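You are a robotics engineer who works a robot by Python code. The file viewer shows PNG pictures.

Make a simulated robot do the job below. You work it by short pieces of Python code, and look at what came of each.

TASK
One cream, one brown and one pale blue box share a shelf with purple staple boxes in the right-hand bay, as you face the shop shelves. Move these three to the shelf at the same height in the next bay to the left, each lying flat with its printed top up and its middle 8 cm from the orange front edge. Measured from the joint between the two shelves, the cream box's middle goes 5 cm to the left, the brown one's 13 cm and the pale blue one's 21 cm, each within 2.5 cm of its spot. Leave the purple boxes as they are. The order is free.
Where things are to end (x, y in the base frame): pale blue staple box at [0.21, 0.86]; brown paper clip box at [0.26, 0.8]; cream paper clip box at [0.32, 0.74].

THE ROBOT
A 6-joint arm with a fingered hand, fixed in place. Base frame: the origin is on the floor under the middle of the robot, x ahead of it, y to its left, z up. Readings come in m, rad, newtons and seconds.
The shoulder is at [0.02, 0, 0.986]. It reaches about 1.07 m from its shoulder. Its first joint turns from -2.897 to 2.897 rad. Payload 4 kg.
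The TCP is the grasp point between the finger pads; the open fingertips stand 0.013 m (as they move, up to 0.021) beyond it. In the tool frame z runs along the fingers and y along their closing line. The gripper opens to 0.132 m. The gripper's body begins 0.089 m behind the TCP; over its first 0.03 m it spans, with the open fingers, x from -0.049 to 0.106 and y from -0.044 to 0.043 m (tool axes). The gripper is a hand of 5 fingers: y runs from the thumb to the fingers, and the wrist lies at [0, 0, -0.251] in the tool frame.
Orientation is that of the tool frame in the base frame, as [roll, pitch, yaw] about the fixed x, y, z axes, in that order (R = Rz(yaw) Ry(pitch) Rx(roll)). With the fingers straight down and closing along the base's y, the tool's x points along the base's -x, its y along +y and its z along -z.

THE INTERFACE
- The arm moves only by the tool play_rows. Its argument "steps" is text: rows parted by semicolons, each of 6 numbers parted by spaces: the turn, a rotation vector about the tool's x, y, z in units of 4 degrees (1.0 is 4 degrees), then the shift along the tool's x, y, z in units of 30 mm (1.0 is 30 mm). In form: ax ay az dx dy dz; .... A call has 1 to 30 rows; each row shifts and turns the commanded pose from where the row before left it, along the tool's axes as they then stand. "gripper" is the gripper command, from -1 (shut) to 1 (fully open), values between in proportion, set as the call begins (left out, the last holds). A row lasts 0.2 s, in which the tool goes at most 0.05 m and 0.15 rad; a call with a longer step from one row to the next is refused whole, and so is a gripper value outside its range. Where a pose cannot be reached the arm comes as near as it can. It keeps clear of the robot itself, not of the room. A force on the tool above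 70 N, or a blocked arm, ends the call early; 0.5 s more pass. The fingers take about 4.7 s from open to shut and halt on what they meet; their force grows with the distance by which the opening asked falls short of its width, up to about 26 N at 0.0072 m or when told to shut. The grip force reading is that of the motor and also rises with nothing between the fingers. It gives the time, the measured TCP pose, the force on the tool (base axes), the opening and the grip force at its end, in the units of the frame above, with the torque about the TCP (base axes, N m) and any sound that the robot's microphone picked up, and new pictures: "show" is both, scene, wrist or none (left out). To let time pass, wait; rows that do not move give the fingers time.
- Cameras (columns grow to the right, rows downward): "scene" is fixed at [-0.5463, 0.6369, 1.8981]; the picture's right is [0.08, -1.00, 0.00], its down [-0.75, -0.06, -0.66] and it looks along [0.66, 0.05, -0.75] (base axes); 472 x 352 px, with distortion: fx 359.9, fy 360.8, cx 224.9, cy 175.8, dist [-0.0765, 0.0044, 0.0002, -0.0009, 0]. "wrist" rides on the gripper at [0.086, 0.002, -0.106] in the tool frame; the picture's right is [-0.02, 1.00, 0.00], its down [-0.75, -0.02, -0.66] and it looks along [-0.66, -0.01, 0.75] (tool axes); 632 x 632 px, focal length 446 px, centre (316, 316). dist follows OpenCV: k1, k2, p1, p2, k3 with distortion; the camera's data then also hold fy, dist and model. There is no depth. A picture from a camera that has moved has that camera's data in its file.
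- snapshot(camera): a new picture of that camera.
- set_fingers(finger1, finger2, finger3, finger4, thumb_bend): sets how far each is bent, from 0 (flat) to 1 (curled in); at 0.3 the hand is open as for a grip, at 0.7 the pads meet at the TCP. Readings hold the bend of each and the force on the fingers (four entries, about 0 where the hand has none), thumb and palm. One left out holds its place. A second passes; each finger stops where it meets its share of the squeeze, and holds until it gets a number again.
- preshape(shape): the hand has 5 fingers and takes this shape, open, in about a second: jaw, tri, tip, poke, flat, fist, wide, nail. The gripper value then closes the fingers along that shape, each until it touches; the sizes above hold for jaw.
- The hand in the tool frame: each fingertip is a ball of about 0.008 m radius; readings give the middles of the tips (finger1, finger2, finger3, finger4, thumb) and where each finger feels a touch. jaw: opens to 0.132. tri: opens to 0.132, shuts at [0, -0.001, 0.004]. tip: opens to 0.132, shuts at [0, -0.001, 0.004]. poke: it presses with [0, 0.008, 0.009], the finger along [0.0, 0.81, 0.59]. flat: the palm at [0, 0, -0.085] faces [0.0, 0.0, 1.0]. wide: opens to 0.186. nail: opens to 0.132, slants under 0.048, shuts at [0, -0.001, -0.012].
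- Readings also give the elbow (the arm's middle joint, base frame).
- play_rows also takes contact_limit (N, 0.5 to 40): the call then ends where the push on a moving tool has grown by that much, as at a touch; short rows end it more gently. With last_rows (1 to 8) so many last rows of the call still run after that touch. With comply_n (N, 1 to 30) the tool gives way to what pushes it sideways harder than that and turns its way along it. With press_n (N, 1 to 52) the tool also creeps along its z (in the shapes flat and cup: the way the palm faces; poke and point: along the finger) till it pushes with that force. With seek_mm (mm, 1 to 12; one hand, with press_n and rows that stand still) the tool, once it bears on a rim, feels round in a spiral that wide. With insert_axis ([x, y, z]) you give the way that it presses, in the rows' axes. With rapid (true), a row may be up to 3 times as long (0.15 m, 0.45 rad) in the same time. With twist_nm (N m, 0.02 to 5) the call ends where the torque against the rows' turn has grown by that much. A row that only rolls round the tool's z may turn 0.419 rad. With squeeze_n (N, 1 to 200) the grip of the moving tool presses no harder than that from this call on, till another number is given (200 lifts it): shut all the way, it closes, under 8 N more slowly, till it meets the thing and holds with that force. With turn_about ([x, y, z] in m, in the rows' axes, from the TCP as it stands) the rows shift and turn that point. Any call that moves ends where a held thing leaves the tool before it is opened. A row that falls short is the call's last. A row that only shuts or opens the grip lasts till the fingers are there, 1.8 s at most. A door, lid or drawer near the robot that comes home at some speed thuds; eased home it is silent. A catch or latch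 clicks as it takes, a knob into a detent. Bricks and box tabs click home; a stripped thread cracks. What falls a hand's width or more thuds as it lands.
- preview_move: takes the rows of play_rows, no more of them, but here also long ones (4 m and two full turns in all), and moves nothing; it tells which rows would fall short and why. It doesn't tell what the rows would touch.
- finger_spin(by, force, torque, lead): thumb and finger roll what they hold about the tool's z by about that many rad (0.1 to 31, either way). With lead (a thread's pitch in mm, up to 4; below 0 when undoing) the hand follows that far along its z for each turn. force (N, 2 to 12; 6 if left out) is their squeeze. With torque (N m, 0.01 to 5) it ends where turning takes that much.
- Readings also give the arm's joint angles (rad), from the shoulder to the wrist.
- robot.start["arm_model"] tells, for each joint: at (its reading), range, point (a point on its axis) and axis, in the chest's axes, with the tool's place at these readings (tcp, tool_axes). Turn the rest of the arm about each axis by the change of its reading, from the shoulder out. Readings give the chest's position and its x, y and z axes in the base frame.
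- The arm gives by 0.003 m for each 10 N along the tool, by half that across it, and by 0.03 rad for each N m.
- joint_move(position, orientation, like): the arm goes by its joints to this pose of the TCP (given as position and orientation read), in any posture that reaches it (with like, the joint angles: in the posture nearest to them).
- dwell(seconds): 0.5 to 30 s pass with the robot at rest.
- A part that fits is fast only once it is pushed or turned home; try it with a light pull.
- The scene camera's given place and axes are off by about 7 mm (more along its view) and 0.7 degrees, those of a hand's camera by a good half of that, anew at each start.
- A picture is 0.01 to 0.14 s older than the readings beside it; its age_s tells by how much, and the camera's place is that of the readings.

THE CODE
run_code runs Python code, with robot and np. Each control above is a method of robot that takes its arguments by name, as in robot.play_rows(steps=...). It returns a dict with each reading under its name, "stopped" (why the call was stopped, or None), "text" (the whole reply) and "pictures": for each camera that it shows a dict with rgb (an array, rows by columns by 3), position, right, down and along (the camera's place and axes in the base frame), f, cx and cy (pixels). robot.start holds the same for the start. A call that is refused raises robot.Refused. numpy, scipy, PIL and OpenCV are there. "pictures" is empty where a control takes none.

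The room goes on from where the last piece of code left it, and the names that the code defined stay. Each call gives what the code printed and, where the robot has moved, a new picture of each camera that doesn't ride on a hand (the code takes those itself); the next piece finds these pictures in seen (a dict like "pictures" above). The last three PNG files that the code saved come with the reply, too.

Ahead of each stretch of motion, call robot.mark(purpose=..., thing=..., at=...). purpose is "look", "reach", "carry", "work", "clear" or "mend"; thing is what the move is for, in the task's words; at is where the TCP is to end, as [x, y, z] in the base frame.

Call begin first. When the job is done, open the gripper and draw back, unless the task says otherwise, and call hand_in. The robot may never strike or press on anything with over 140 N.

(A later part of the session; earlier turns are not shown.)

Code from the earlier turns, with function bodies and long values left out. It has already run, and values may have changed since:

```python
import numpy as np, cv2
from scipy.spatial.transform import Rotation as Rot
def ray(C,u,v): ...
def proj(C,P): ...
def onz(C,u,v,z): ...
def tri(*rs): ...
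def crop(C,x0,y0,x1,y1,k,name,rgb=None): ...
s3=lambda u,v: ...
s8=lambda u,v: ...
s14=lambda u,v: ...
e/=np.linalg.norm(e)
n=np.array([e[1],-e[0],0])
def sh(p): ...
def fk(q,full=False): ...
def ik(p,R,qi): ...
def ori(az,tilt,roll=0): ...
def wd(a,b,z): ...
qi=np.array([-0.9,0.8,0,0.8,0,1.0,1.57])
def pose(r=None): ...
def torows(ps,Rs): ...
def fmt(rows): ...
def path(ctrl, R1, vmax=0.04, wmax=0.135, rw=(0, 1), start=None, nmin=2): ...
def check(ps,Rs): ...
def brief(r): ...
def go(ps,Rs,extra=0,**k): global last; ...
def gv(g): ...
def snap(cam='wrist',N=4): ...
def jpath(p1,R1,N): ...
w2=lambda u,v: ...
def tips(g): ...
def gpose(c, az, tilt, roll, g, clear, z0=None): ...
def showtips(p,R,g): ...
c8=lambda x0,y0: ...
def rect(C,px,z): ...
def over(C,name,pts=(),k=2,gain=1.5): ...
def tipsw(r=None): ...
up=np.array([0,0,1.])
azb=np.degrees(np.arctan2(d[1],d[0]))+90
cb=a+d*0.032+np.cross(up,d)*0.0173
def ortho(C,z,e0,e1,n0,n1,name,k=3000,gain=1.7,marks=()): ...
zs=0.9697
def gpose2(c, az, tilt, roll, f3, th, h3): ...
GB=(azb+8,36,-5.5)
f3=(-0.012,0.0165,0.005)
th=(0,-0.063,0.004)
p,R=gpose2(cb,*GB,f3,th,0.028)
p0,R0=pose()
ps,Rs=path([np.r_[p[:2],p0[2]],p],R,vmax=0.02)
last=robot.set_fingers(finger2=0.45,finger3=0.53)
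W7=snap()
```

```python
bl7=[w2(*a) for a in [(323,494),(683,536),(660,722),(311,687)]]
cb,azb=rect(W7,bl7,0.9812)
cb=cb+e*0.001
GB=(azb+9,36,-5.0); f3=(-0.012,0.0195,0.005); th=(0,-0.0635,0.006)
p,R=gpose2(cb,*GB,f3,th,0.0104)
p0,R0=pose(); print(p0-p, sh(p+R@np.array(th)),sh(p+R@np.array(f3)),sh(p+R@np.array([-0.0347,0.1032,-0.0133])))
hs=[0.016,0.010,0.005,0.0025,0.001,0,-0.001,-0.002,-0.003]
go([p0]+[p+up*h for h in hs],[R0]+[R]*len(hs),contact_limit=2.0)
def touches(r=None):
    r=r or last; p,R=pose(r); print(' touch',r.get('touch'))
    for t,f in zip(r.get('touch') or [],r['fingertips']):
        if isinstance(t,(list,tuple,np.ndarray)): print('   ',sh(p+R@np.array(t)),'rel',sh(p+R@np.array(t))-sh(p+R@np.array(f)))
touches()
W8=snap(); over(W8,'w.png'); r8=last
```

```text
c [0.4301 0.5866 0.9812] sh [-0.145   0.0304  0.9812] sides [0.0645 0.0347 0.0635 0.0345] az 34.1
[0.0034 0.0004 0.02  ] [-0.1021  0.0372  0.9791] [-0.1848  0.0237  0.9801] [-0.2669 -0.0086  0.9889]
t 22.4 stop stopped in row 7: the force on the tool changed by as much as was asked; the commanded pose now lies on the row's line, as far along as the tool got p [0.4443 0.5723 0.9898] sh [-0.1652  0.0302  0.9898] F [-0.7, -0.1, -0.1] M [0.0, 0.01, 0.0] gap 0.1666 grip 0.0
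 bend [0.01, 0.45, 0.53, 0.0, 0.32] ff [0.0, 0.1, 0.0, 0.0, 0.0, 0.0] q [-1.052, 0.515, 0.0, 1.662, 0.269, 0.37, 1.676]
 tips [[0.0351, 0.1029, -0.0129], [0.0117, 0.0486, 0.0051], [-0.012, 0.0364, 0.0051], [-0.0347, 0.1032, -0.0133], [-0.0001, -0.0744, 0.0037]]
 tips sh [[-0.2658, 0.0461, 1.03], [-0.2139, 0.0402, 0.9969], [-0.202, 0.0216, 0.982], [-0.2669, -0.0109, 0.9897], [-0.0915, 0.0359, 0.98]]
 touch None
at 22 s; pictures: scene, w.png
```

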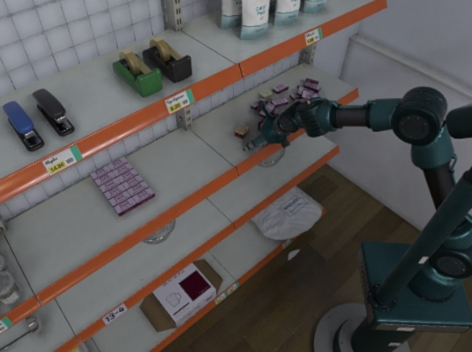

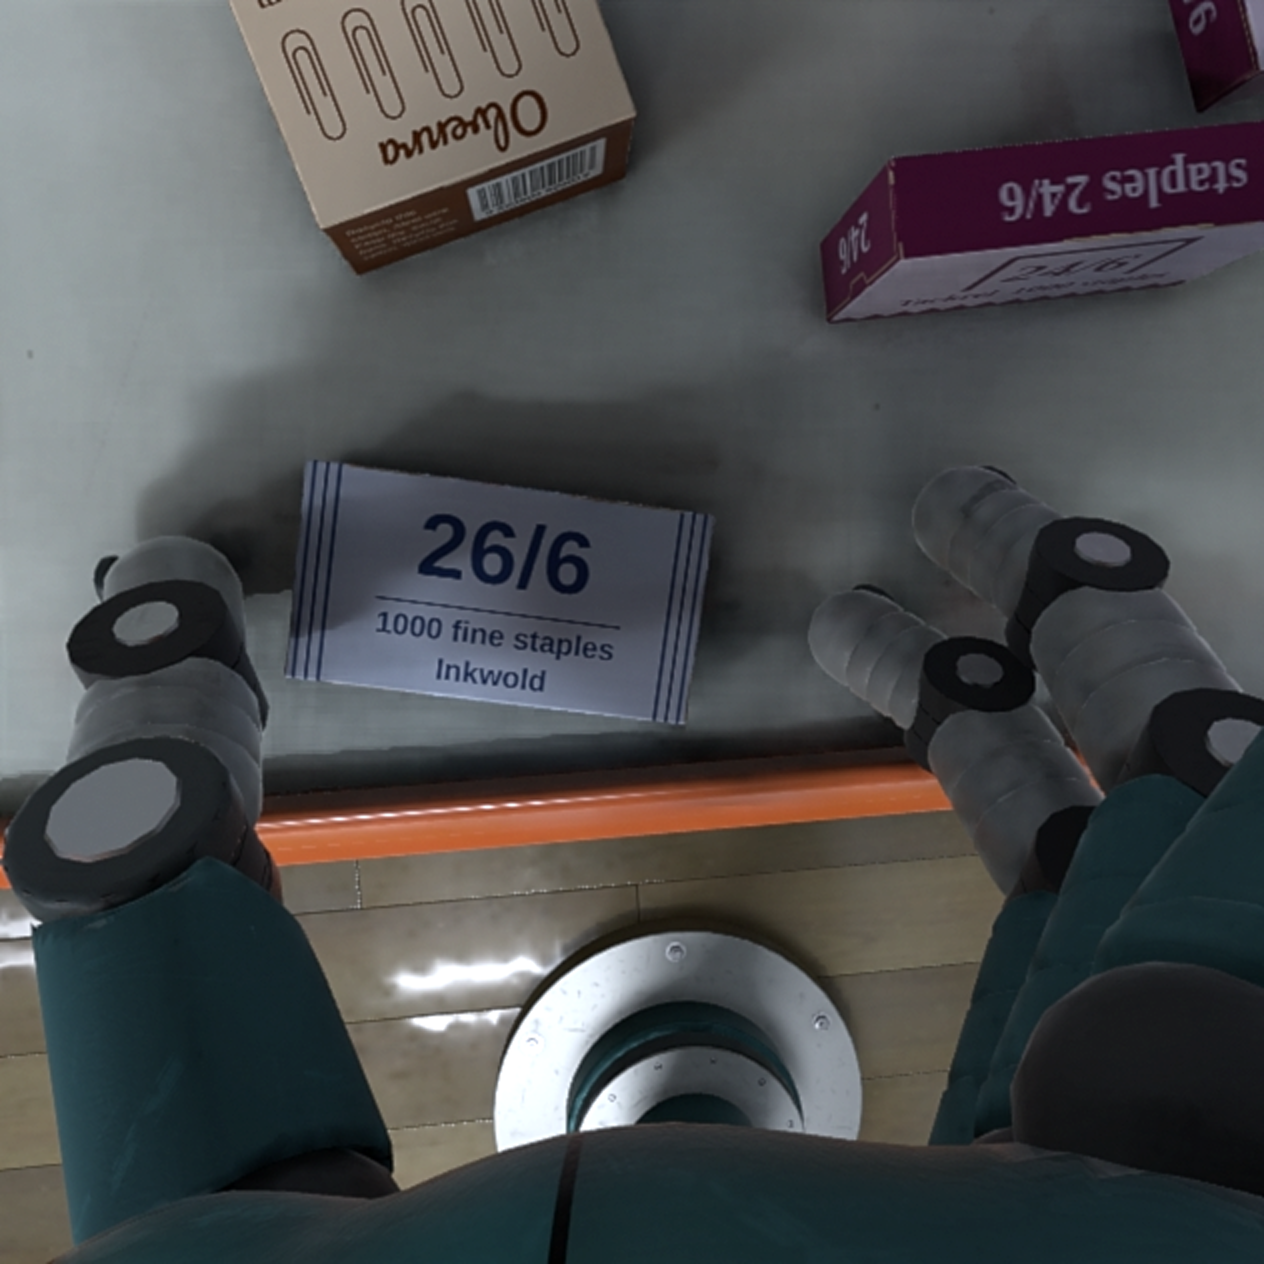

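```python
bl8=[w2(*a) for a in [(305,460),(714,514),(685,725),(285,678)]]
cb,azb=rect(W8,bl8,0.9812); cb=cb+e*0.001
GB=(azb+9,36,-3.6); f3=(-0.012,0.029,0.0048); th=(0,-0.051,0.006)
p,R=gpose2(cb,*GB,f3,th,0.0100)
p0,R0=pose(); print(p0-p, sh(p+R@np.array(th)),sh(p+R@np.array(f3)),sh(p+R@np.array([-0.0347,0.1032,-0.0133])))
go([p0,(p0+p)/2+up*0.0005,p],[R0,R,R],squeeze_n=4)
last=robot.set_fingers(finger3=0.66,thumb_bend=0.54); brief(last); print(last['text'])
W9=snap(); over(W9,'w.png'); r9=last
```

```text
c [0.4313 0.5871 0.9812] sh [-0.1456  0.0315  0.9812] sides [0.0646 0.0348 0.0643 0.0343] az 34.2
[ 0.0056 -0.0095  0.001 ] [-0.1041  0.0383  0.9807] [-0.1839  0.0249  0.9797] [-0.2567 -0.0068  0.9857]
t 23.4 stop None p [0.4395 0.5816 0.9898] sh [-0.1552  0.0334  0.9898] F [1.0, 0.2, 0.8] M [-0.02, 0.02, 0.0] gap 0.1695 grip 0.0
 bend [0.01, 0.45, 0.53, 0.0, 0.31] ff [0.1, 0.0, 0.1, 0.0, 0.0, 0.1] q [-1.047, 0.517, 0.0, 1.658, 0.227, 0.361, 1.691]
 tips [[0.0351, 0.1029, -0.0129], [0.0117, 0.0486, 0.0051], [-0.012, 0.0364, 0.0051], [-0.0347, 0.1032, -0.0133], [0.0001, -0.0774, 0.0023]]
 tips sh [[-0.2568, 0.051, 1.0268], [-0.2039, 0.0443, 0.9954], [-0.192, 0.0255, 0.9807], [-0.2576, -0.0058, 0.9861], [-0.0781, 0.0373, 0.9835]]
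t 24.7 stop None p [0.4394 0.5816 0.9899] sh [-0.1551  0.0333  0.9899] F [-0.3, 1.1, 0.4] M [-0.01, 0.01, 0.0] gap 0.1604 grip 0.3
 bend [0.01, 0.45, 0.54, 0.0, 0.34] ff [0.1, 0.0, 0.4, 0.1, 0.1, 0.1] q [-1.047, 0.517, 0.0, 1.658, 0.229, 0.36, 1.691]
 tips [[0.0351, 0.1029, -0.0129], [0.0117, 0.0486, 0.0051], [-0.012, 0.0345, 0.0058], [-0.0347, 0.1032, -0.0133], [-0.0001, -0.0677, 0.0048]]
 tips sh [[-0.2567, 0.0509, 1.0269], [-0.2039, 0.0442, 0.9955], [-0.19, 0.0259, 0.9802], [-0.2575, -0.0058, 0.9862], [-0.0879, 0.0382, 0.982]]
clock: 24.7
position: [0.4394, 0.5816, 0.9899]
orientation: [3.07, -0.628, 0.801]
wrist_force: [-0.3, 1.1, 0.4]
mean force: [0.09, -0.07, 0.35]
moment: [-0.01, 0.01, 0.0]
finger_gap: 0.1604
finger_force: 0.3
shape: fingers
bend: [0.01, 0.45, 0.54, 0.0, 0.34]
finger forces: [0.1, 0.0, 0.4, 0.1, 0.1, 0.1]
fingertips: [[0.0351, 0.1029, -0.0129], [0.0117, 0.0486, 0.0051], [-0.012, 0.0345, 0.0058], [-0.0347, 0.1032, -0.0133], [-0.0001, -0.0677, 0.0048]]
touch: [-, -, [-0.0159, 0.035, 0.0153], -, -]
joint angles: [-1.047, 0.517, 0.0, 1.658, 0.229, 0.36, 1.691]
elbow: [0.148, 0.2255, 1.3618]
chest position: [-0.0007, 0.0001, 0.9857]
chest axes: [[1.0, 0.0, 0.0], [0.0, 1.0, 0.0], [0.0, 0.0, 1.0]]
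at 25 s; pictures: scene, w.png
```

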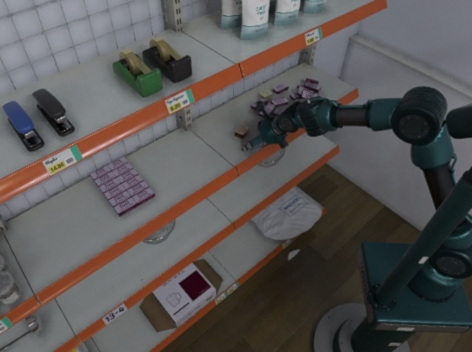

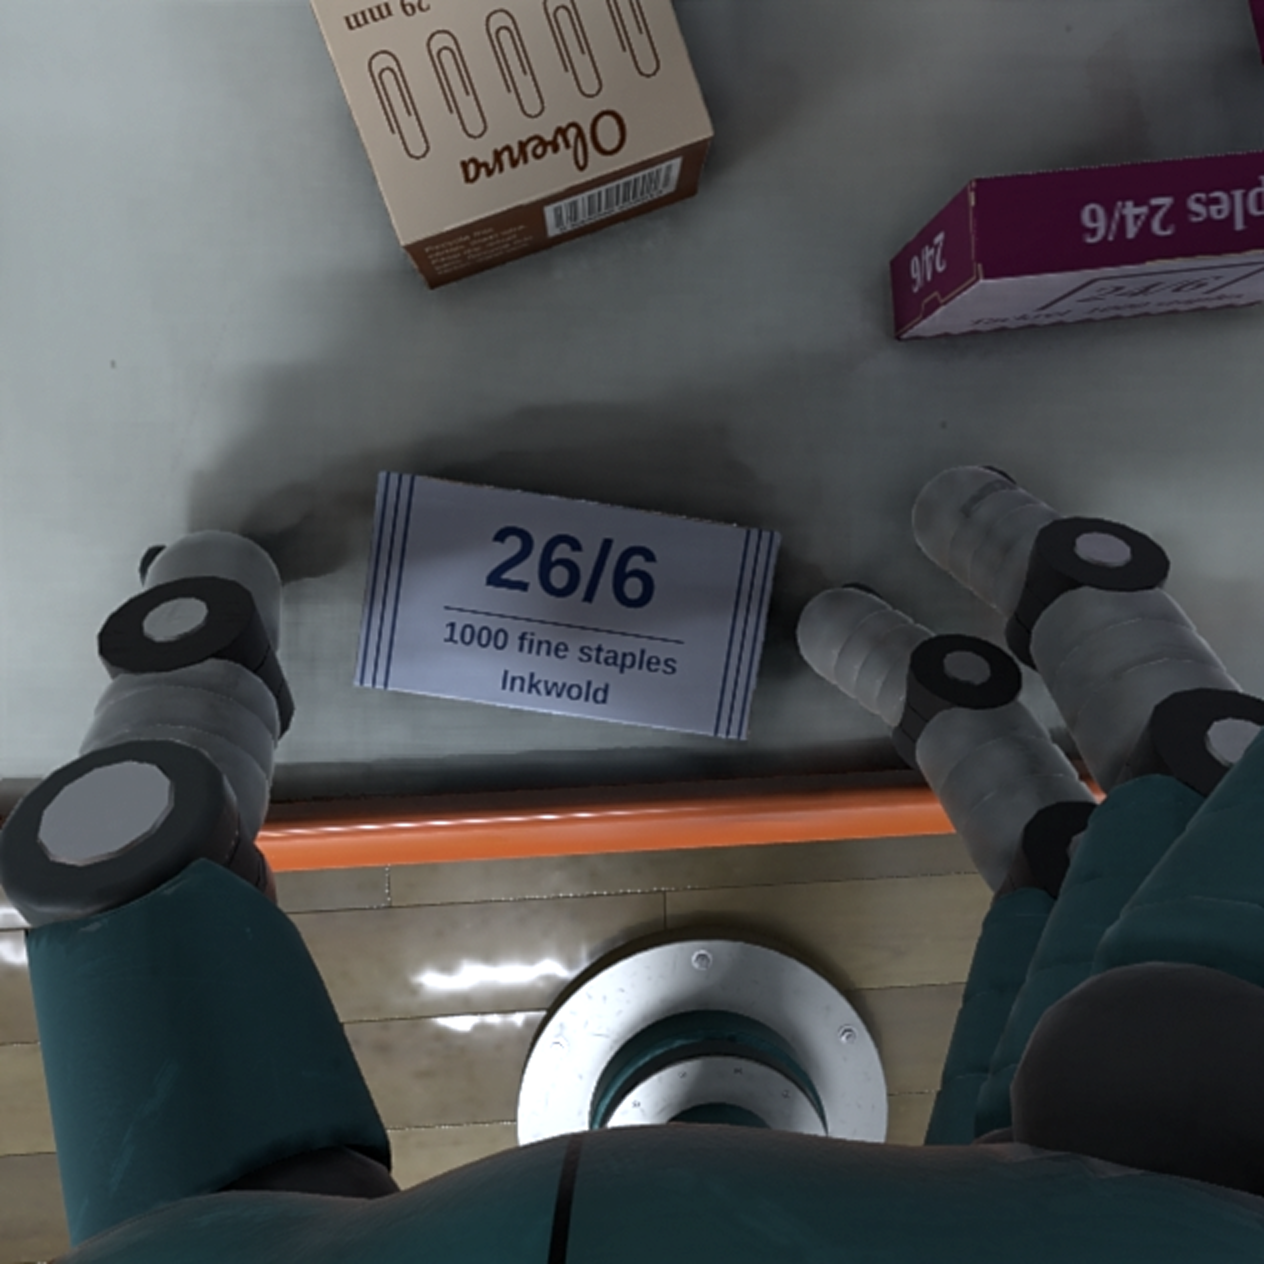

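```python
last=robot.dwell(seconds=2.5); brief(last); print([l for l in last['text'].split('\n') if l.startswith('touch') or l.startswith('mean')])
W9=snap(); over(W9,'w.png'); r9=last
```

```text
t 27.2 stop None p [0.4387 0.5807 0.9902] sh [-0.1553  0.0322  0.9902] F [0.2, -0.5, 3.1] M [-0.08, -0.07, -0.02] gap 0.1502 grip 1.6
 bend [0.01, 0.45, 0.55, 0.0, 0.54] ff [0.0, 0.0, 2.5, 0.0, 0.0, 0.0] q [-1.049, 0.517, 0.0, 1.658, 0.23, 0.361, 1.689]
 tips [[0.0351, 0.1029, -0.0129], [0.0117, 0.0486, 0.0051], [-0.012, 0.0332, 0.0077], [-0.0347, 0.1032, -0.0133], [-0.0005, -0.0573, 0.007]]
 tips sh [[-0.2567, 0.0499, 1.0274], [-0.204, 0.0432, 0.9959], [-0.189, 0.026, 0.979], [-0.2577, -0.0069, 0.9868], [-0.0986, 0.0376, 0.9808]]
['mean force: [0.0, -0.48, 2.02]', 'touch: [-, -, [-0.0159, 0.0334, 0.0159], -, -]']
at 27 s; pictures: scene, w.png
```

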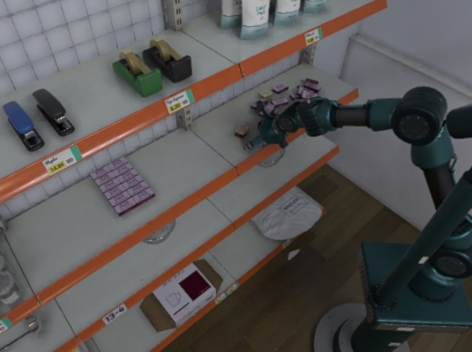

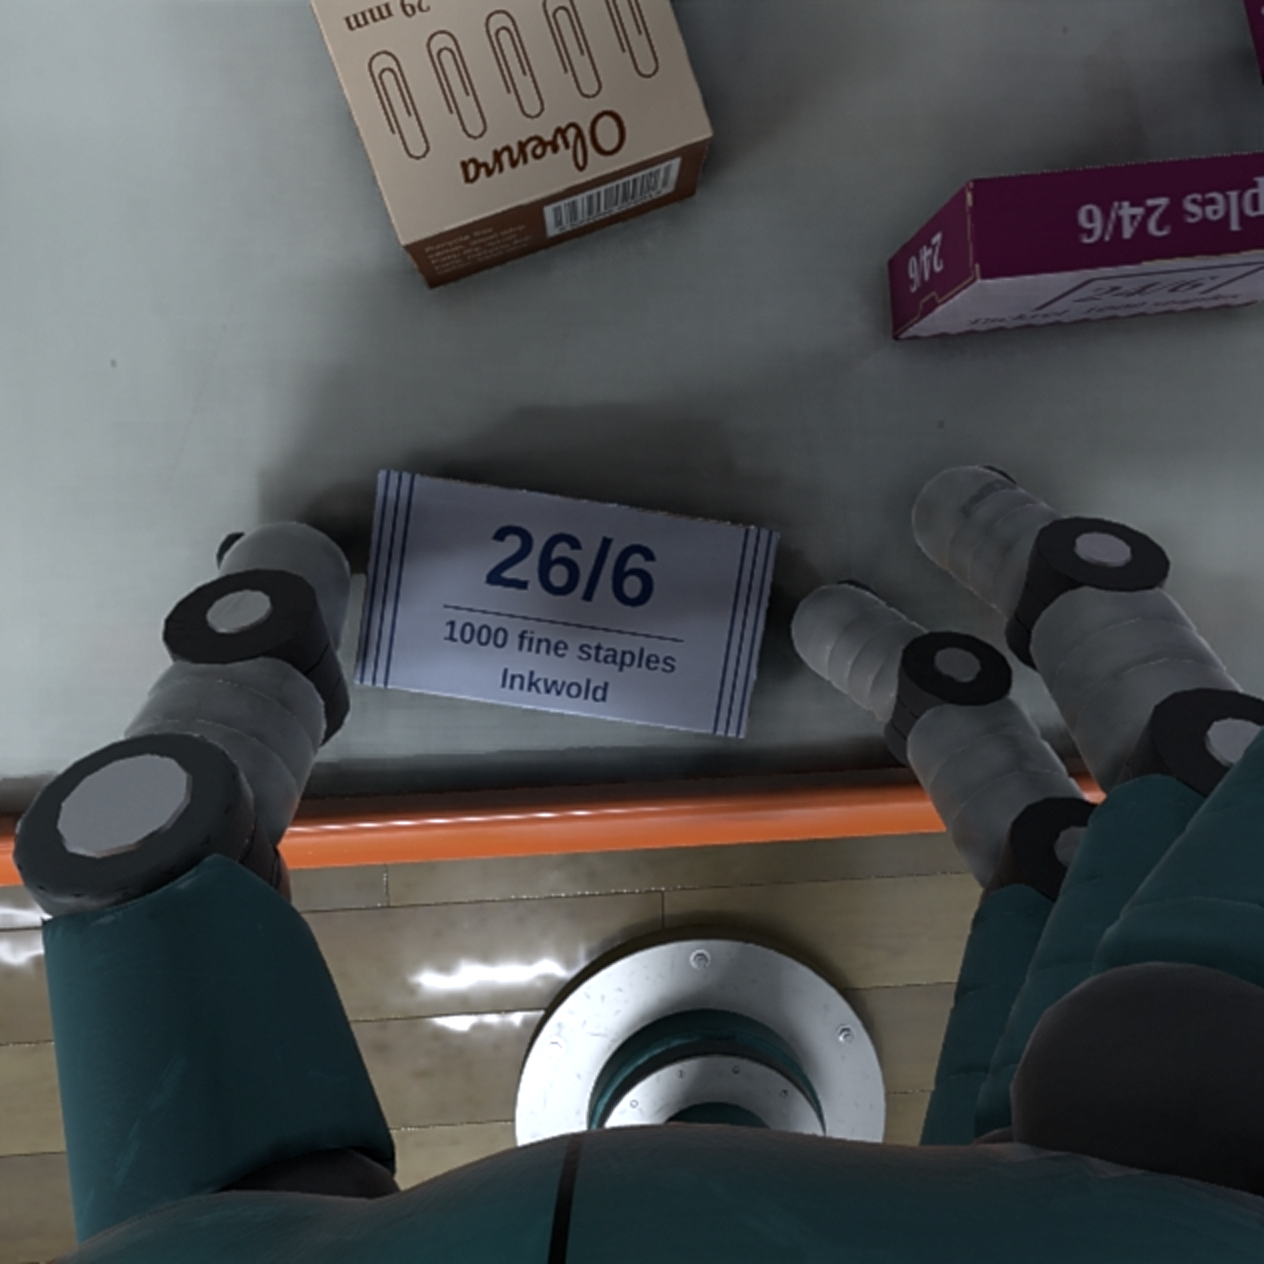

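```python
def tl(): print([l for l in last['text'].split('\n') if l.startswith('touch') or l.startswith('mean') or 'sound' in l or 'heard' in l])
p0,R0=pose()
go([p0,p0+up*0.0013+n*0.0012],[R0,R0])
last=robot.set_fingers(finger3=0.68,thumb_bend=0.66); brief(last); tl()
W9=snap(); over(W9,'w.png'); r9=last
```

```text
t 28.0 stop None p [0.4387 0.5817 0.9915] sh [-0.1546  0.0329  0.9915] F [-0.2, -0.5, 0.9] M [-0.02, -0.01, 0.0] gap 0.1479 grip 0.6
 bend [0.01, 0.45, 0.55, 0.0, 0.54] ff [0.0, 0.0, 1.2, 0.0, 0.1, 0.1] q [-1.049, 0.517, 0.0, 1.655, 0.23, 0.363, 1.691]
 tips [[0.0351, 0.1029, -0.0129], [0.0117, 0.0486, 0.0051], [-0.012, 0.0332, 0.0077], [-0.0347, 0.1032, -0.0133], [-0.0008, -0.0546, 0.0066]]
 tips sh [[-0.256, 0.0508, 1.0285], [-0.2033, 0.0439, 0.9971], [-0.1883, 0.0267, 0.9802], [-0.2571, -0.006, 0.988], [-0.1005, 0.0377, 0.9825]]
t 29.3 stop None p [0.4388 0.5819 0.9919] sh [-0.1545  0.0331  0.9919] F [-1.5, 0.3, 2.2] M [-0.06, 0.01, 0.0] gap 0.1379 grip 3.4
 bend [0.01, 0.45, 0.54, 0.0, 0.57] ff [0.1, 0.0, 4.0, 0.1, 3.1, 0.0] q [-1.049, 0.517, 0.0, 1.655, 0.23, 0.363, 1.691]
 tips [[0.0351, 0.1029, -0.0129], [0.0117, 0.0486, 0.0051], [-0.0122, 0.0343, 0.007], [-0.0347, 0.1032, -0.0133], [0.0004, -0.045, 0.0071]]
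 tips sh [[-0.256, 0.0509, 1.0289], [-0.2032, 0.0441, 0.9975], [-0.1893, 0.0263, 0.9811], [-0.257, -0.0059, 0.9883], [-0.1101, 0.039, 0.9838]]
['mean force: [-0.23, 0.32, 1.3]', 'touch: [-, -, [-0.0115, 0.0301, 0.0096], -, [-0.0023, -0.0374, 0.0058]]']
at 29 s; pictures: scene, w.png
```

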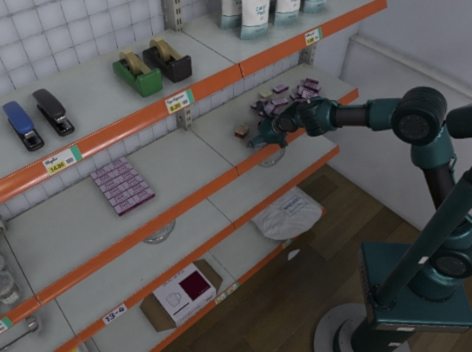

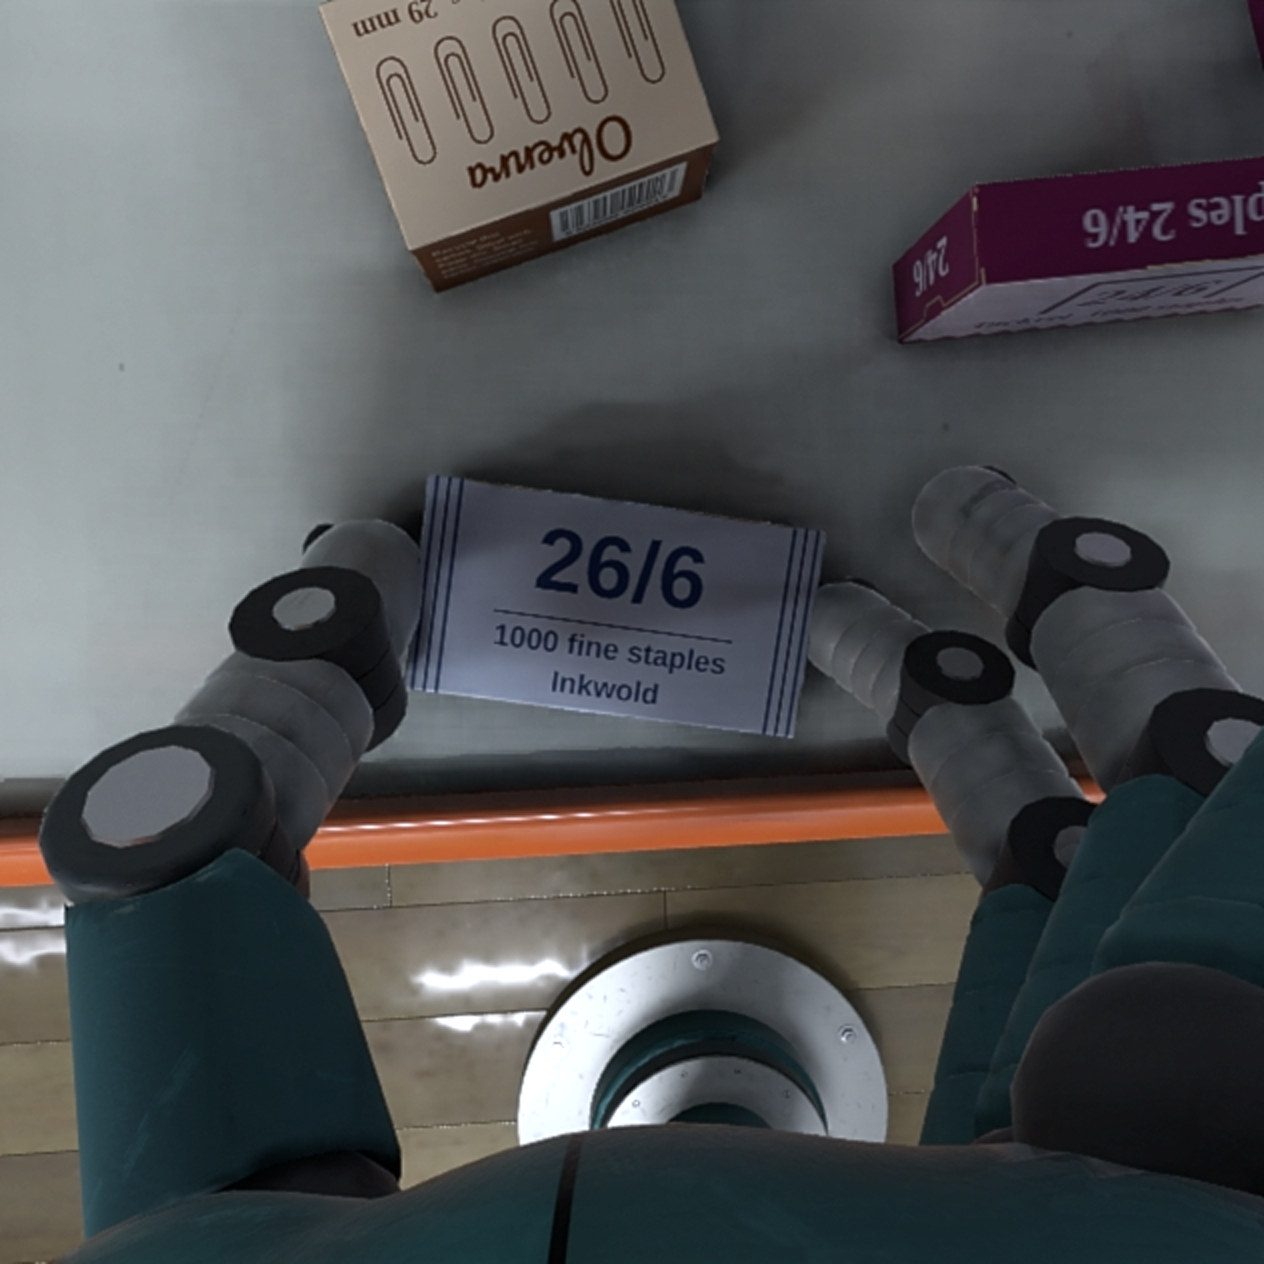

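```python
bl9=[w2(*a) for a in [(427,475),(826,531),(794,739),(410,690)]]
cb,azb=rect(W9,bl9,0.982); cb=cb+e*0.001
pg,Rg=pose(); boxT=Rg.T@(cb-pg)
tb=wd(0.203,0.067,0.982)
for da in [11,13,15,17]:
    Rp=Rot.from_euler('z',da,degrees=True).as_matrix()@Rg; pp=tb-Rp@boxT; print(da,azb+da,pp,ik(pp+up*0.006,Rp,qi))
Rp=Rot.from_euler('z',13,degrees=True).as_matrix()@Rg; pp=tb-Rp@boxT
ps,Rs=path([pp+up*0.005],Rp,vmax=0.022,start=(pg+up*0.005,Rg))
ps=[pg,pg+up*0.002]+list(ps); Rs=[Rg,Rg]+Rs
t=robot.preview_move(steps=fmt(torows(ps,Rs)))['text']; print(t,len(ps))
assert t.startswith('every row')
robot.mark(purpose='carry',thing='pale blue staple box',at=pp.round(3).tolist())
go(ps,Rs); tl()
W10=snap(); over(W10,'w.png',[tb]); r10=last
```

```text
c [0.4369 0.5809 0.982 ] sh [-0.1539  0.0311  0.982 ] sides [0.0642 0.0343 0.0629 0.0343] az 34.8
11 45.8427621997212 [0.2109 0.8582 0.9919] (array([-1.501 ,  0.989 ,  0.    ,  0.701 ,  0.5461,  0.8408,  1.5774]), np.float64(2.299962294840491e-14))
13 47.8427621997212 [0.2109 0.8583 0.9919] (array([-1.4904,  0.9689,  0.    ,  0.7435,  0.4944,  0.8185,  1.5862]), np.float64(1.7064636212147606e-10))
15 49.8427621997212 [0.2109 0.8584 0.9919] (array([-1.4798,  0.9521,  0.    ,  0.7785,  0.4472,  0.7992,  1.5893]), np.float64(1.664228951637503e-12))
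17 51.8427621997212 [0.2108 0.8585 0.9919] (array([-1.4693,  0.9379,  0.    ,  0.8079,  0.403 ,  0.7823,  1.5884]), np.float64(1.2307736846847633e-14))
every row is in reach
fingertips at the last pose, as now bent (base frame): [[0.308, 0.821, 1.031], [0.26, 0.843, 1.0], [0.238, 0.836, 0.984], [0.278, 0.773, 0.991], [0.177, 0.888, 0.986]] 22
t 34.0 stop None p [0.2122 0.8605 0.9958] sh [0.2025 0.0718 0.9958] F [0.1, -0.1, -0.7] M [-0.01, -0.01, -0.01] gap 0.1369 grip 2.7
 bend [0.01, 0.45, 0.53, 0.0, 0.58] ff [0.0, 0.0, 2.7, 0.1, 2.7, 0.0] q [-1.489, 0.979, 0.0, 0.728, 0.496, 0.827, 1.581]
 tips [[0.0351, 0.1029, -0.0129], [0.0117, 0.0486, 0.0051], [-0.012, 0.0343, 0.0069], [-0.0347, 0.1032, -0.0133], [0.0002, -0.0445, 0.0067]]
 tips sh [[0.1078, 0.1124, 1.0328], [0.1576, 0.0936, 1.0013], [0.1671, 0.0731, 0.9852], [0.0939, 0.0571, 0.9925], [0.2466, 0.0671, 0.9879]]
['touch: [-, -, [-0.0098, 0.029, 0.0074], -, [-0.001, -0.0362, 0.0063]]']
at 34 s; pictures: scene, w.png
```

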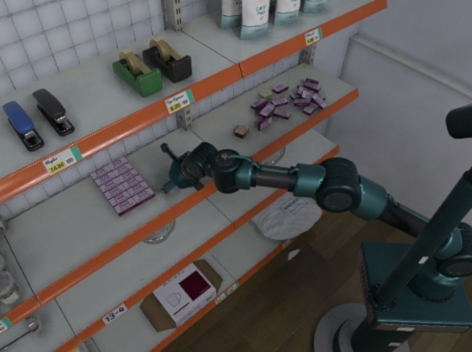

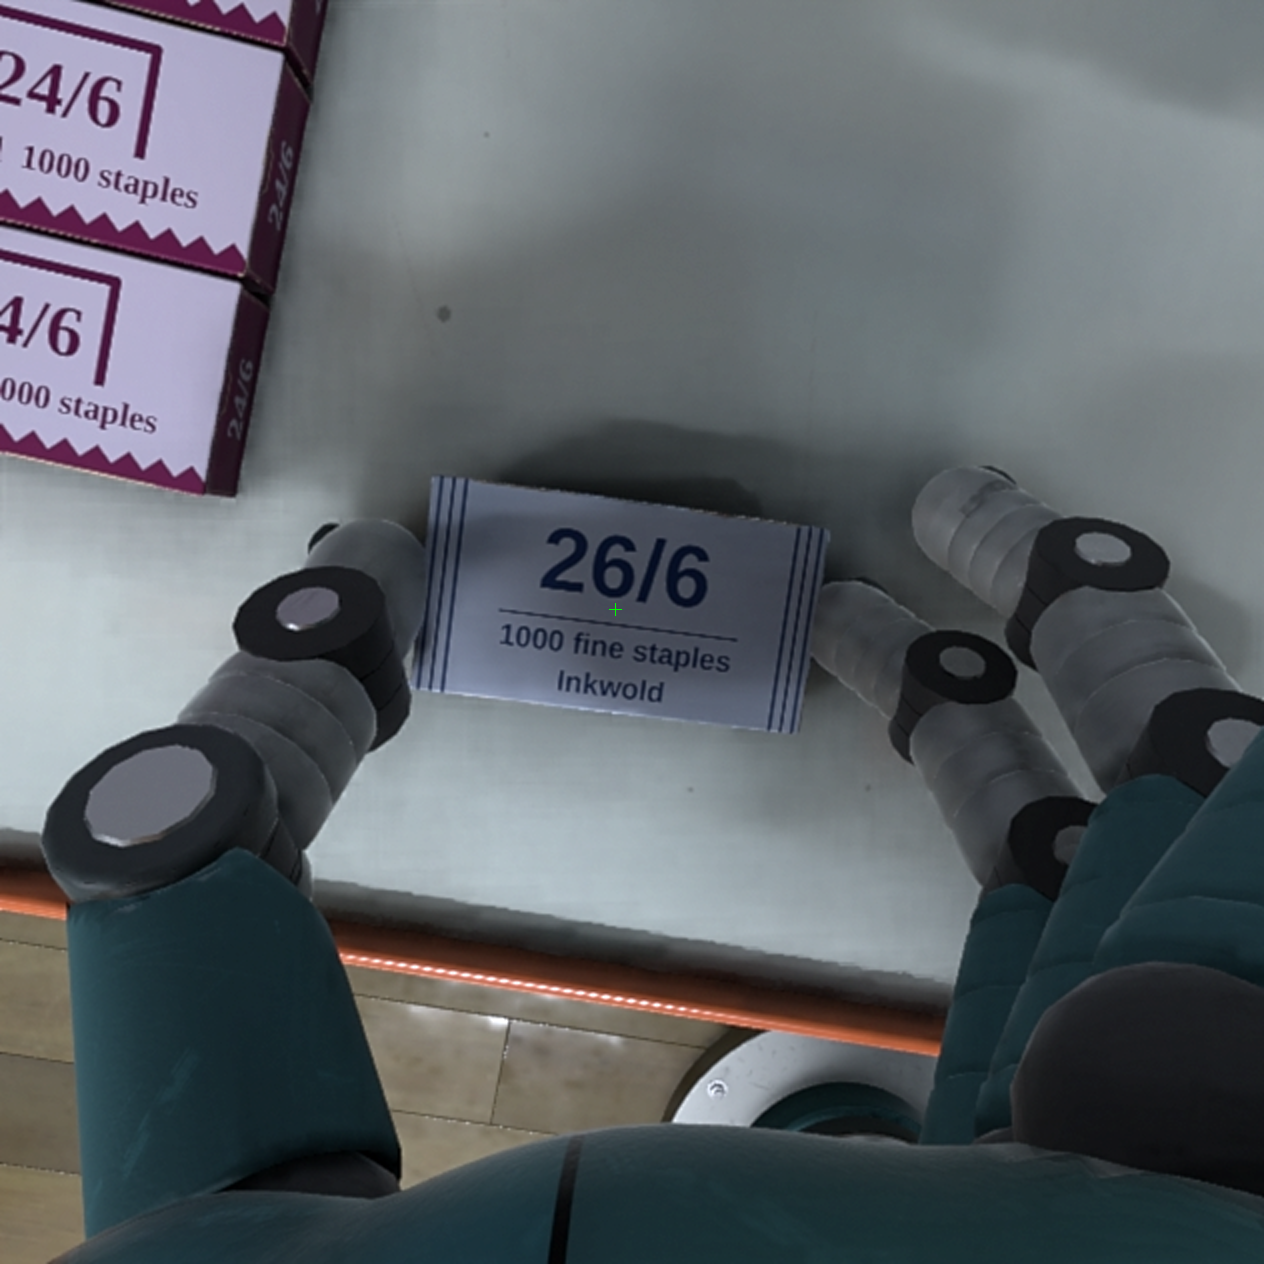

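```python
p0,R0=pose()
go([p0,p0-up*0.002-n*0.0005,p0-up*0.0038-n*0.001],[R0]*3); tl()
p0,R0=pose(); pc=p0+up*0.04-n*0.015-e*0.008
robot.mark(purpose='clear',thing='pale blue staple box',at=pc.round(3).tolist())
last=robot.set_fingers(finger3=0.49,finger2=0.49,thumb_bend=0.545); brief(last); tl()
W11=snap(); over(W11,'w.png',[tb])
```

```text
t 34.7 stop None p [0.211  0.8586 0.9914] sh [0.202  0.0697 0.9914] F [0.1, 0.6, -0.1] M [0.0, -0.01, -0.01] gap 0.1369 grip 2.8
 bend [0.01, 0.45, 0.53, 0.0, 0.58] ff [0.0, 0.0, 2.8, 0.0, 2.6, 0.1] q [-1.491, 0.979, 0.0, 0.74, 0.492, 0.817, 1.588]
 tips [[0.0351, 0.1029, -0.0129], [0.0117, 0.0486, 0.0051], [-0.012, 0.0343, 0.0069], [-0.0347, 0.1032, -0.0133], [0.0002, -0.0445, 0.0067]]
 tips sh [[0.1072, 0.1099, 1.0285], [0.1571, 0.0914, 0.997], [0.1666, 0.0709, 0.9809], [0.0934, 0.0547, 0.9881], [0.2461, 0.065, 0.9834]]
['touch: [-, -, [-0.0099, 0.0289, 0.0078], -, [-0.0011, -0.0354, 0.0056]]']
t 36.0 stop None p [0.2108 0.8586 0.9914] sh [0.2022 0.0695 0.9914] F [-0.3, 0.4, 0.1] M [-0.01, 0.0, 0.01] gap 0.1364 grip 0.5
 bend [0.01, 0.49, 0.5, 0.0, 0.53] ff [0.1, 0.0, 0.0, 0.0, 0.1, 0.1] q [-1.491, 0.979, 0.0, 0.74, 0.492, 0.819, 1.588]
 tips [[0.0351, 0.1029, -0.0129], [0.0119, 0.0437, 0.0053], [-0.0124, 0.0397, 0.0059], [-0.0347, 0.1032, -0.0133], [-0.0005, -0.0445, 0.0051]]
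 tips sh [[0.1074, 0.1099, 1.0285], [0.1621, 0.0906, 0.9967], [0.1613, 0.0709, 0.9818], [0.0936, 0.0546, 0.9883], [0.246, 0.0634, 0.9843]]
['mean force: [0.11, -0.05, 0.24]']
at 36 s; pictures: scene, w.png
```

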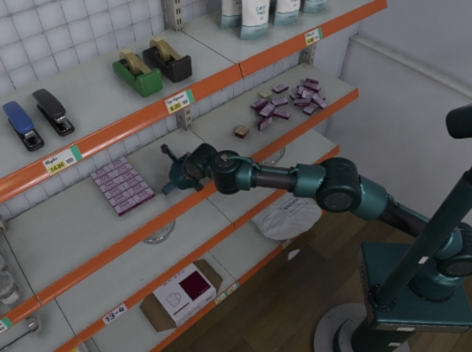

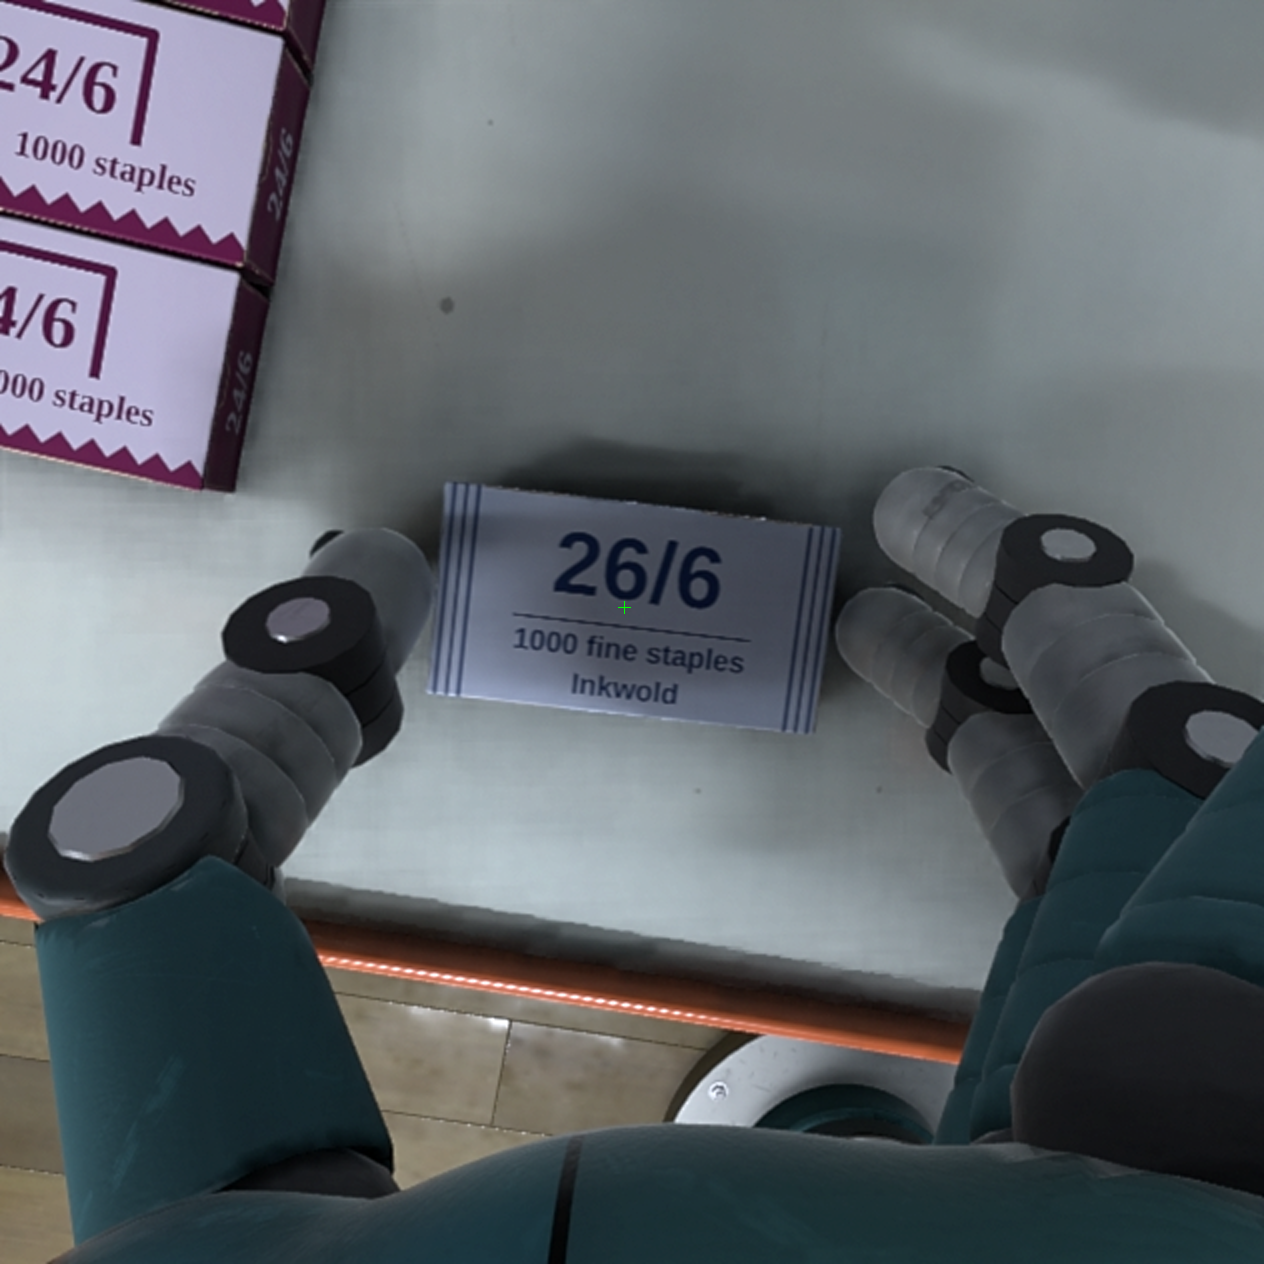

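```python
p0,R0=pose()
ps,Rs=path([p0+up*0.025-n*0.012+e*0.001,p0+up*0.05-n*0.02-e*0.008],ori(58,35,-3.6),vmax=0.02)
print(robot.preview_move(steps=fmt(torows(ps,Rs)))['text'])
go(ps,Rs)
cbr=wd(-0.1407,0.1108,0.99)
robot.mark(purpose='reach',thing='brown paper clip box',at=[round(cbr[0],3),round(cbr[1],3),0.99])
last=robot.set_fingers(finger4=1.0); brief(last); tl()
W12=snap(); over(W12,'w.png',[tb])
```

```text
every row is in reach
fingertips at the last pose, as now bent (base frame): [[0.3, 0.803, 1.077], [0.246, 0.827, 1.046], [0.236, 0.81, 1.032], [0.271, 0.753, 1.037], [0.172, 0.86, 1.036]]
t 38.4 stop stopped in row 5: the held thing left the tool; the commanded pose is now the measured one p [0.2026 0.8396 1.0405] sh [0.1946 0.0502 1.0405] F [0.5, 0.6, -0.5] M [0.0, 0.0, 0.0] gap 0.129 grip 0.1
 bend [0.01, 0.49, 0.49, 0.0, 0.54] ff [0.0, 0.0, 0.0, 0.0, 0.0, 0.0] q [-1.496, 0.89, 0.0, 0.785, 0.501, 0.86, 1.548]
 tips [[0.0351, 0.1029, -0.0129], [0.0119, 0.0437, 0.0053], [-0.012, 0.0423, 0.0049], [-0.0347, 0.1032, -0.0133], [-0.0003, -0.0358, 0.0028]]
 tips sh [[0.1011, 0.093, 1.078], [0.1551, 0.0723, 1.0459], [0.1512, 0.0529, 1.0323], [0.0857, 0.0379, 1.038], [0.2296, 0.0437, 1.0357]]
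t 39.6 stop None p [0.2028 0.8394 1.0403] sh [0.1944 0.0502 1.0403] F [0.7, 0.2, -0.6] M [-0.04, 0.01, -0.02] gap 0.1291 grip 0.0
 bend [0.01, 0.49, 0.49, 0.11, 0.54] ff [0.0, 0.0, 0.1, 0.0, 0.1, 0.0] q [-1.496, 0.89, 0.0, 0.785, 0.501, 0.86, 1.548]
 tips [[0.0351, 0.1029, -0.0129], [0.0119, 0.0437, 0.0053], [-0.012, 0.0423, 0.0049], [-0.0349, 0.093, -0.0051], [-0.0003, -0.0358, 0.0028]]
 tips sh [[0.1008, 0.093, 1.0778], [0.1548, 0.0723, 1.0457], [0.151, 0.0529, 1.0321], [0.0959, 0.0403, 1.0303], [0.2294, 0.0437, 1.0355]]
['mean force: [-0.1, 0.05, 0.05]']
at 40 s; pictures: scene, w.png
```

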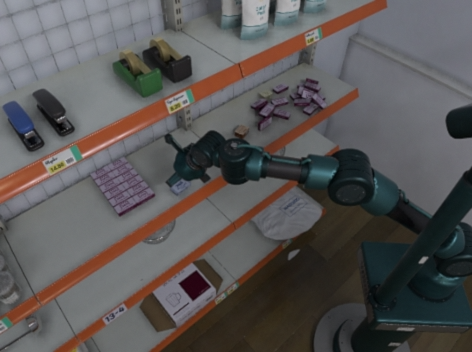

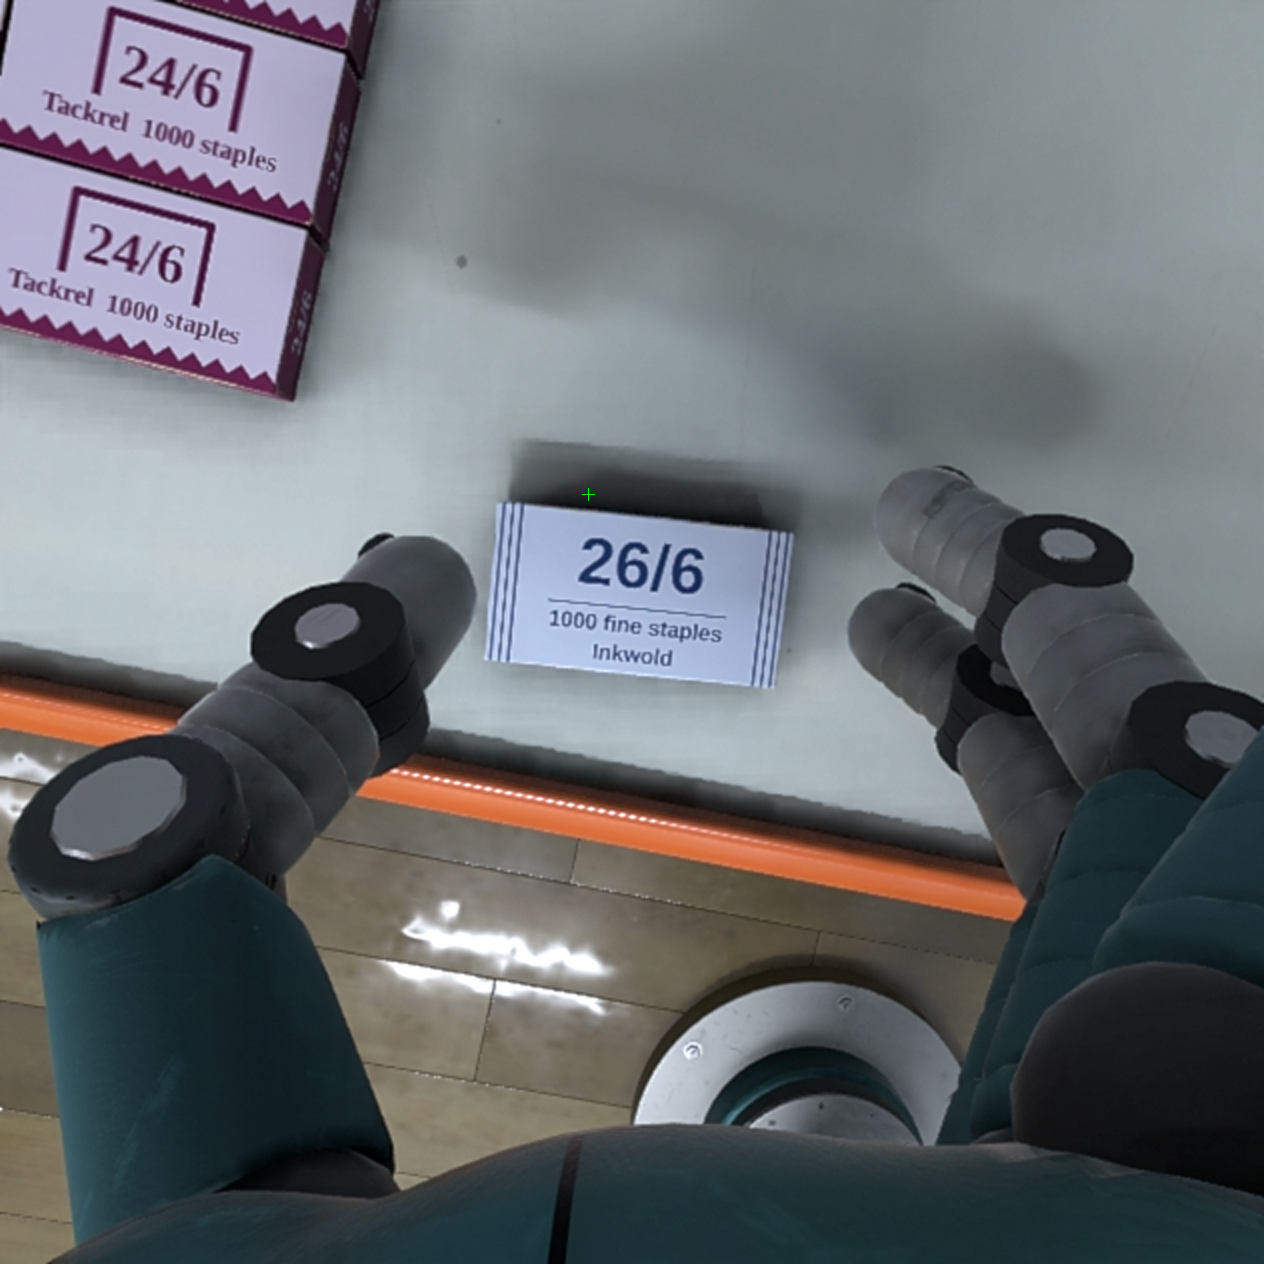

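```python
bl12=[w2(*a) for a in [(497,502),(794,533),(774,688),(485,660)]]
cb,azb=rect(W12,bl12,0.982)
print(sh(cb)-sh(tb),np.linalg.norm((cb-tb)[:2]))
print('rail',sh(onz(W12,*w2(440,759),.977)),sh(onz(W12,*w2(985,862),.977)),sh(onz(W12,*w2(5,677),.977)), 'rail front',sh(onz(W12,*w2(700,860),.94)))
print(robot.snapshot(camera='wrist').keys())
print(robot.preview_move(steps='0 0 0 0 0 0')['text'])
```

```text
c [0.2057 0.833  0.982 ] sh [0.1878 0.0477 0.982 ] sides [0.0646 0.0344 0.0639 0.0341] az 51.3
[-0.0152 -0.0193  0.    ] 0.02458342546583425
rail [0.2237 0.0026 0.977 ] [0.0947 0.0029 0.977 ] [0.3189 0.0023 0.977 ] rail front [ 0.1535 -0.0216  0.94  ]
dict_keys(['stopped', 'text', 'taken', 'pictures'])
every row is in reach
fingertips at the last pose, as now bent (base frame): [[0.3, 0.804, 1.077], [0.246, 0.828, 1.046], [0.236, 0.811, 1.032], [0.266, 0.763, 1.03], [0.173, 0.86, 1.035]]
at 40 s; pictures: scene
```

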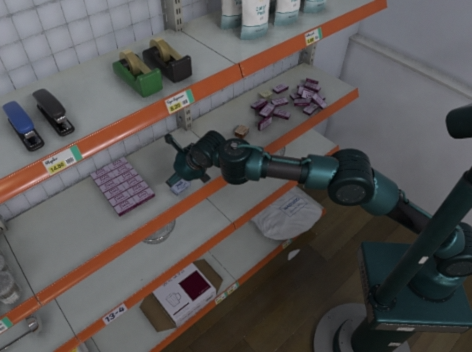

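```python
cb=cb+e*0.001
GB=(azb+8,35.5,-4.6); f3=(-0.012,0.046,0.005); th=(0,-0.035,0.003)
p,R=gpose2(cb,*GB,f3,th,0.9813-zs); print(sh(p+R@np.array(th)),sh(p+R@np.array(f3)),ik(p,R,qi))
robot.mark(purpose='mend',thing='pale blue staple box',at=p.round(3).tolist())
last=robot.set_fingers(finger4=0.0,finger3=0.43,finger2=0.43,thumb_bend=0.51); brief(last)
ps,Rs=path([p+up*0.03,p+up*0.018],R,vmax=0.02)
go(ps,Rs)
W13=snap(); over(W13,'w.png',[cb])
```

```text
[0.2299 0.0419 0.9834] [0.1488 0.0533 0.9813] (array([-1.4927,  0.8897,  0.    ,  0.9333,  0.4346,  0.7248,  1.6139]), np.float64(5.686830756876806e-11))
t 41.0 stop None p [0.2028 0.8394 1.0404] sh [0.1944 0.0502 1.0404] F [-0.6, 0.1, -0.4] M [0.04, -0.03, -0.01] gap 0.1333 grip 0.1
 bend [0.01, 0.43, 0.43, 0.07, 0.51] ff [0.1, 0.0, 0.0, 0.0, 0.0, 0.1] q [-1.496, 0.89, 0.0, 0.785, 0.501, 0.86, 1.548]
 tips [[0.0351, 0.1029, -0.0129], [0.0118, 0.0519, 0.0055], [-0.0116, 0.0522, 0.0064], [-0.0342, 0.0965, -0.006], [0.0004, -0.0413, 0.0033]]
 tips sh [[0.1008, 0.093, 1.0779], [0.1468, 0.0741, 1.0461], [0.1415, 0.0563, 1.0319], [0.0926, 0.0411, 1.0318], [0.2349, 0.0434, 1.0353]]
t 42.3 stop None p [0.2002 0.8385 1.0074] sh [0.1956 0.0478 1.0074] F [-0.7, 0.0, 0.4] M [0.01, -0.04, -0.01] gap 0.1334 grip 0.1
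 bend [0.01, 0.43, 0.43, 0.17, 0.51] ff [0.0, 0.1, 0.0, 0.0, 0.0, 0.0] q [-1.496, 0.885, 0.0, 0.887, 0.457, 0.771, 1.587]
 tips [[0.0351, 0.1029, -0.0129], [0.0118, 0.0519, 0.0055], [-0.0116, 0.0522, 0.0064], [-0.0348, 0.0847, 0.0011], [0.0004, -0.0413, 0.0033]]
 tips sh [[0.1035, 0.0923, 1.0464], [0.1486, 0.0726, 1.0139], [0.1428, 0.055, 0.9997], [0.1053, 0.0416, 0.9932], [0.2359, 0.0401, 1.0016]]
at 42 s; pictures: scene, w.png
```

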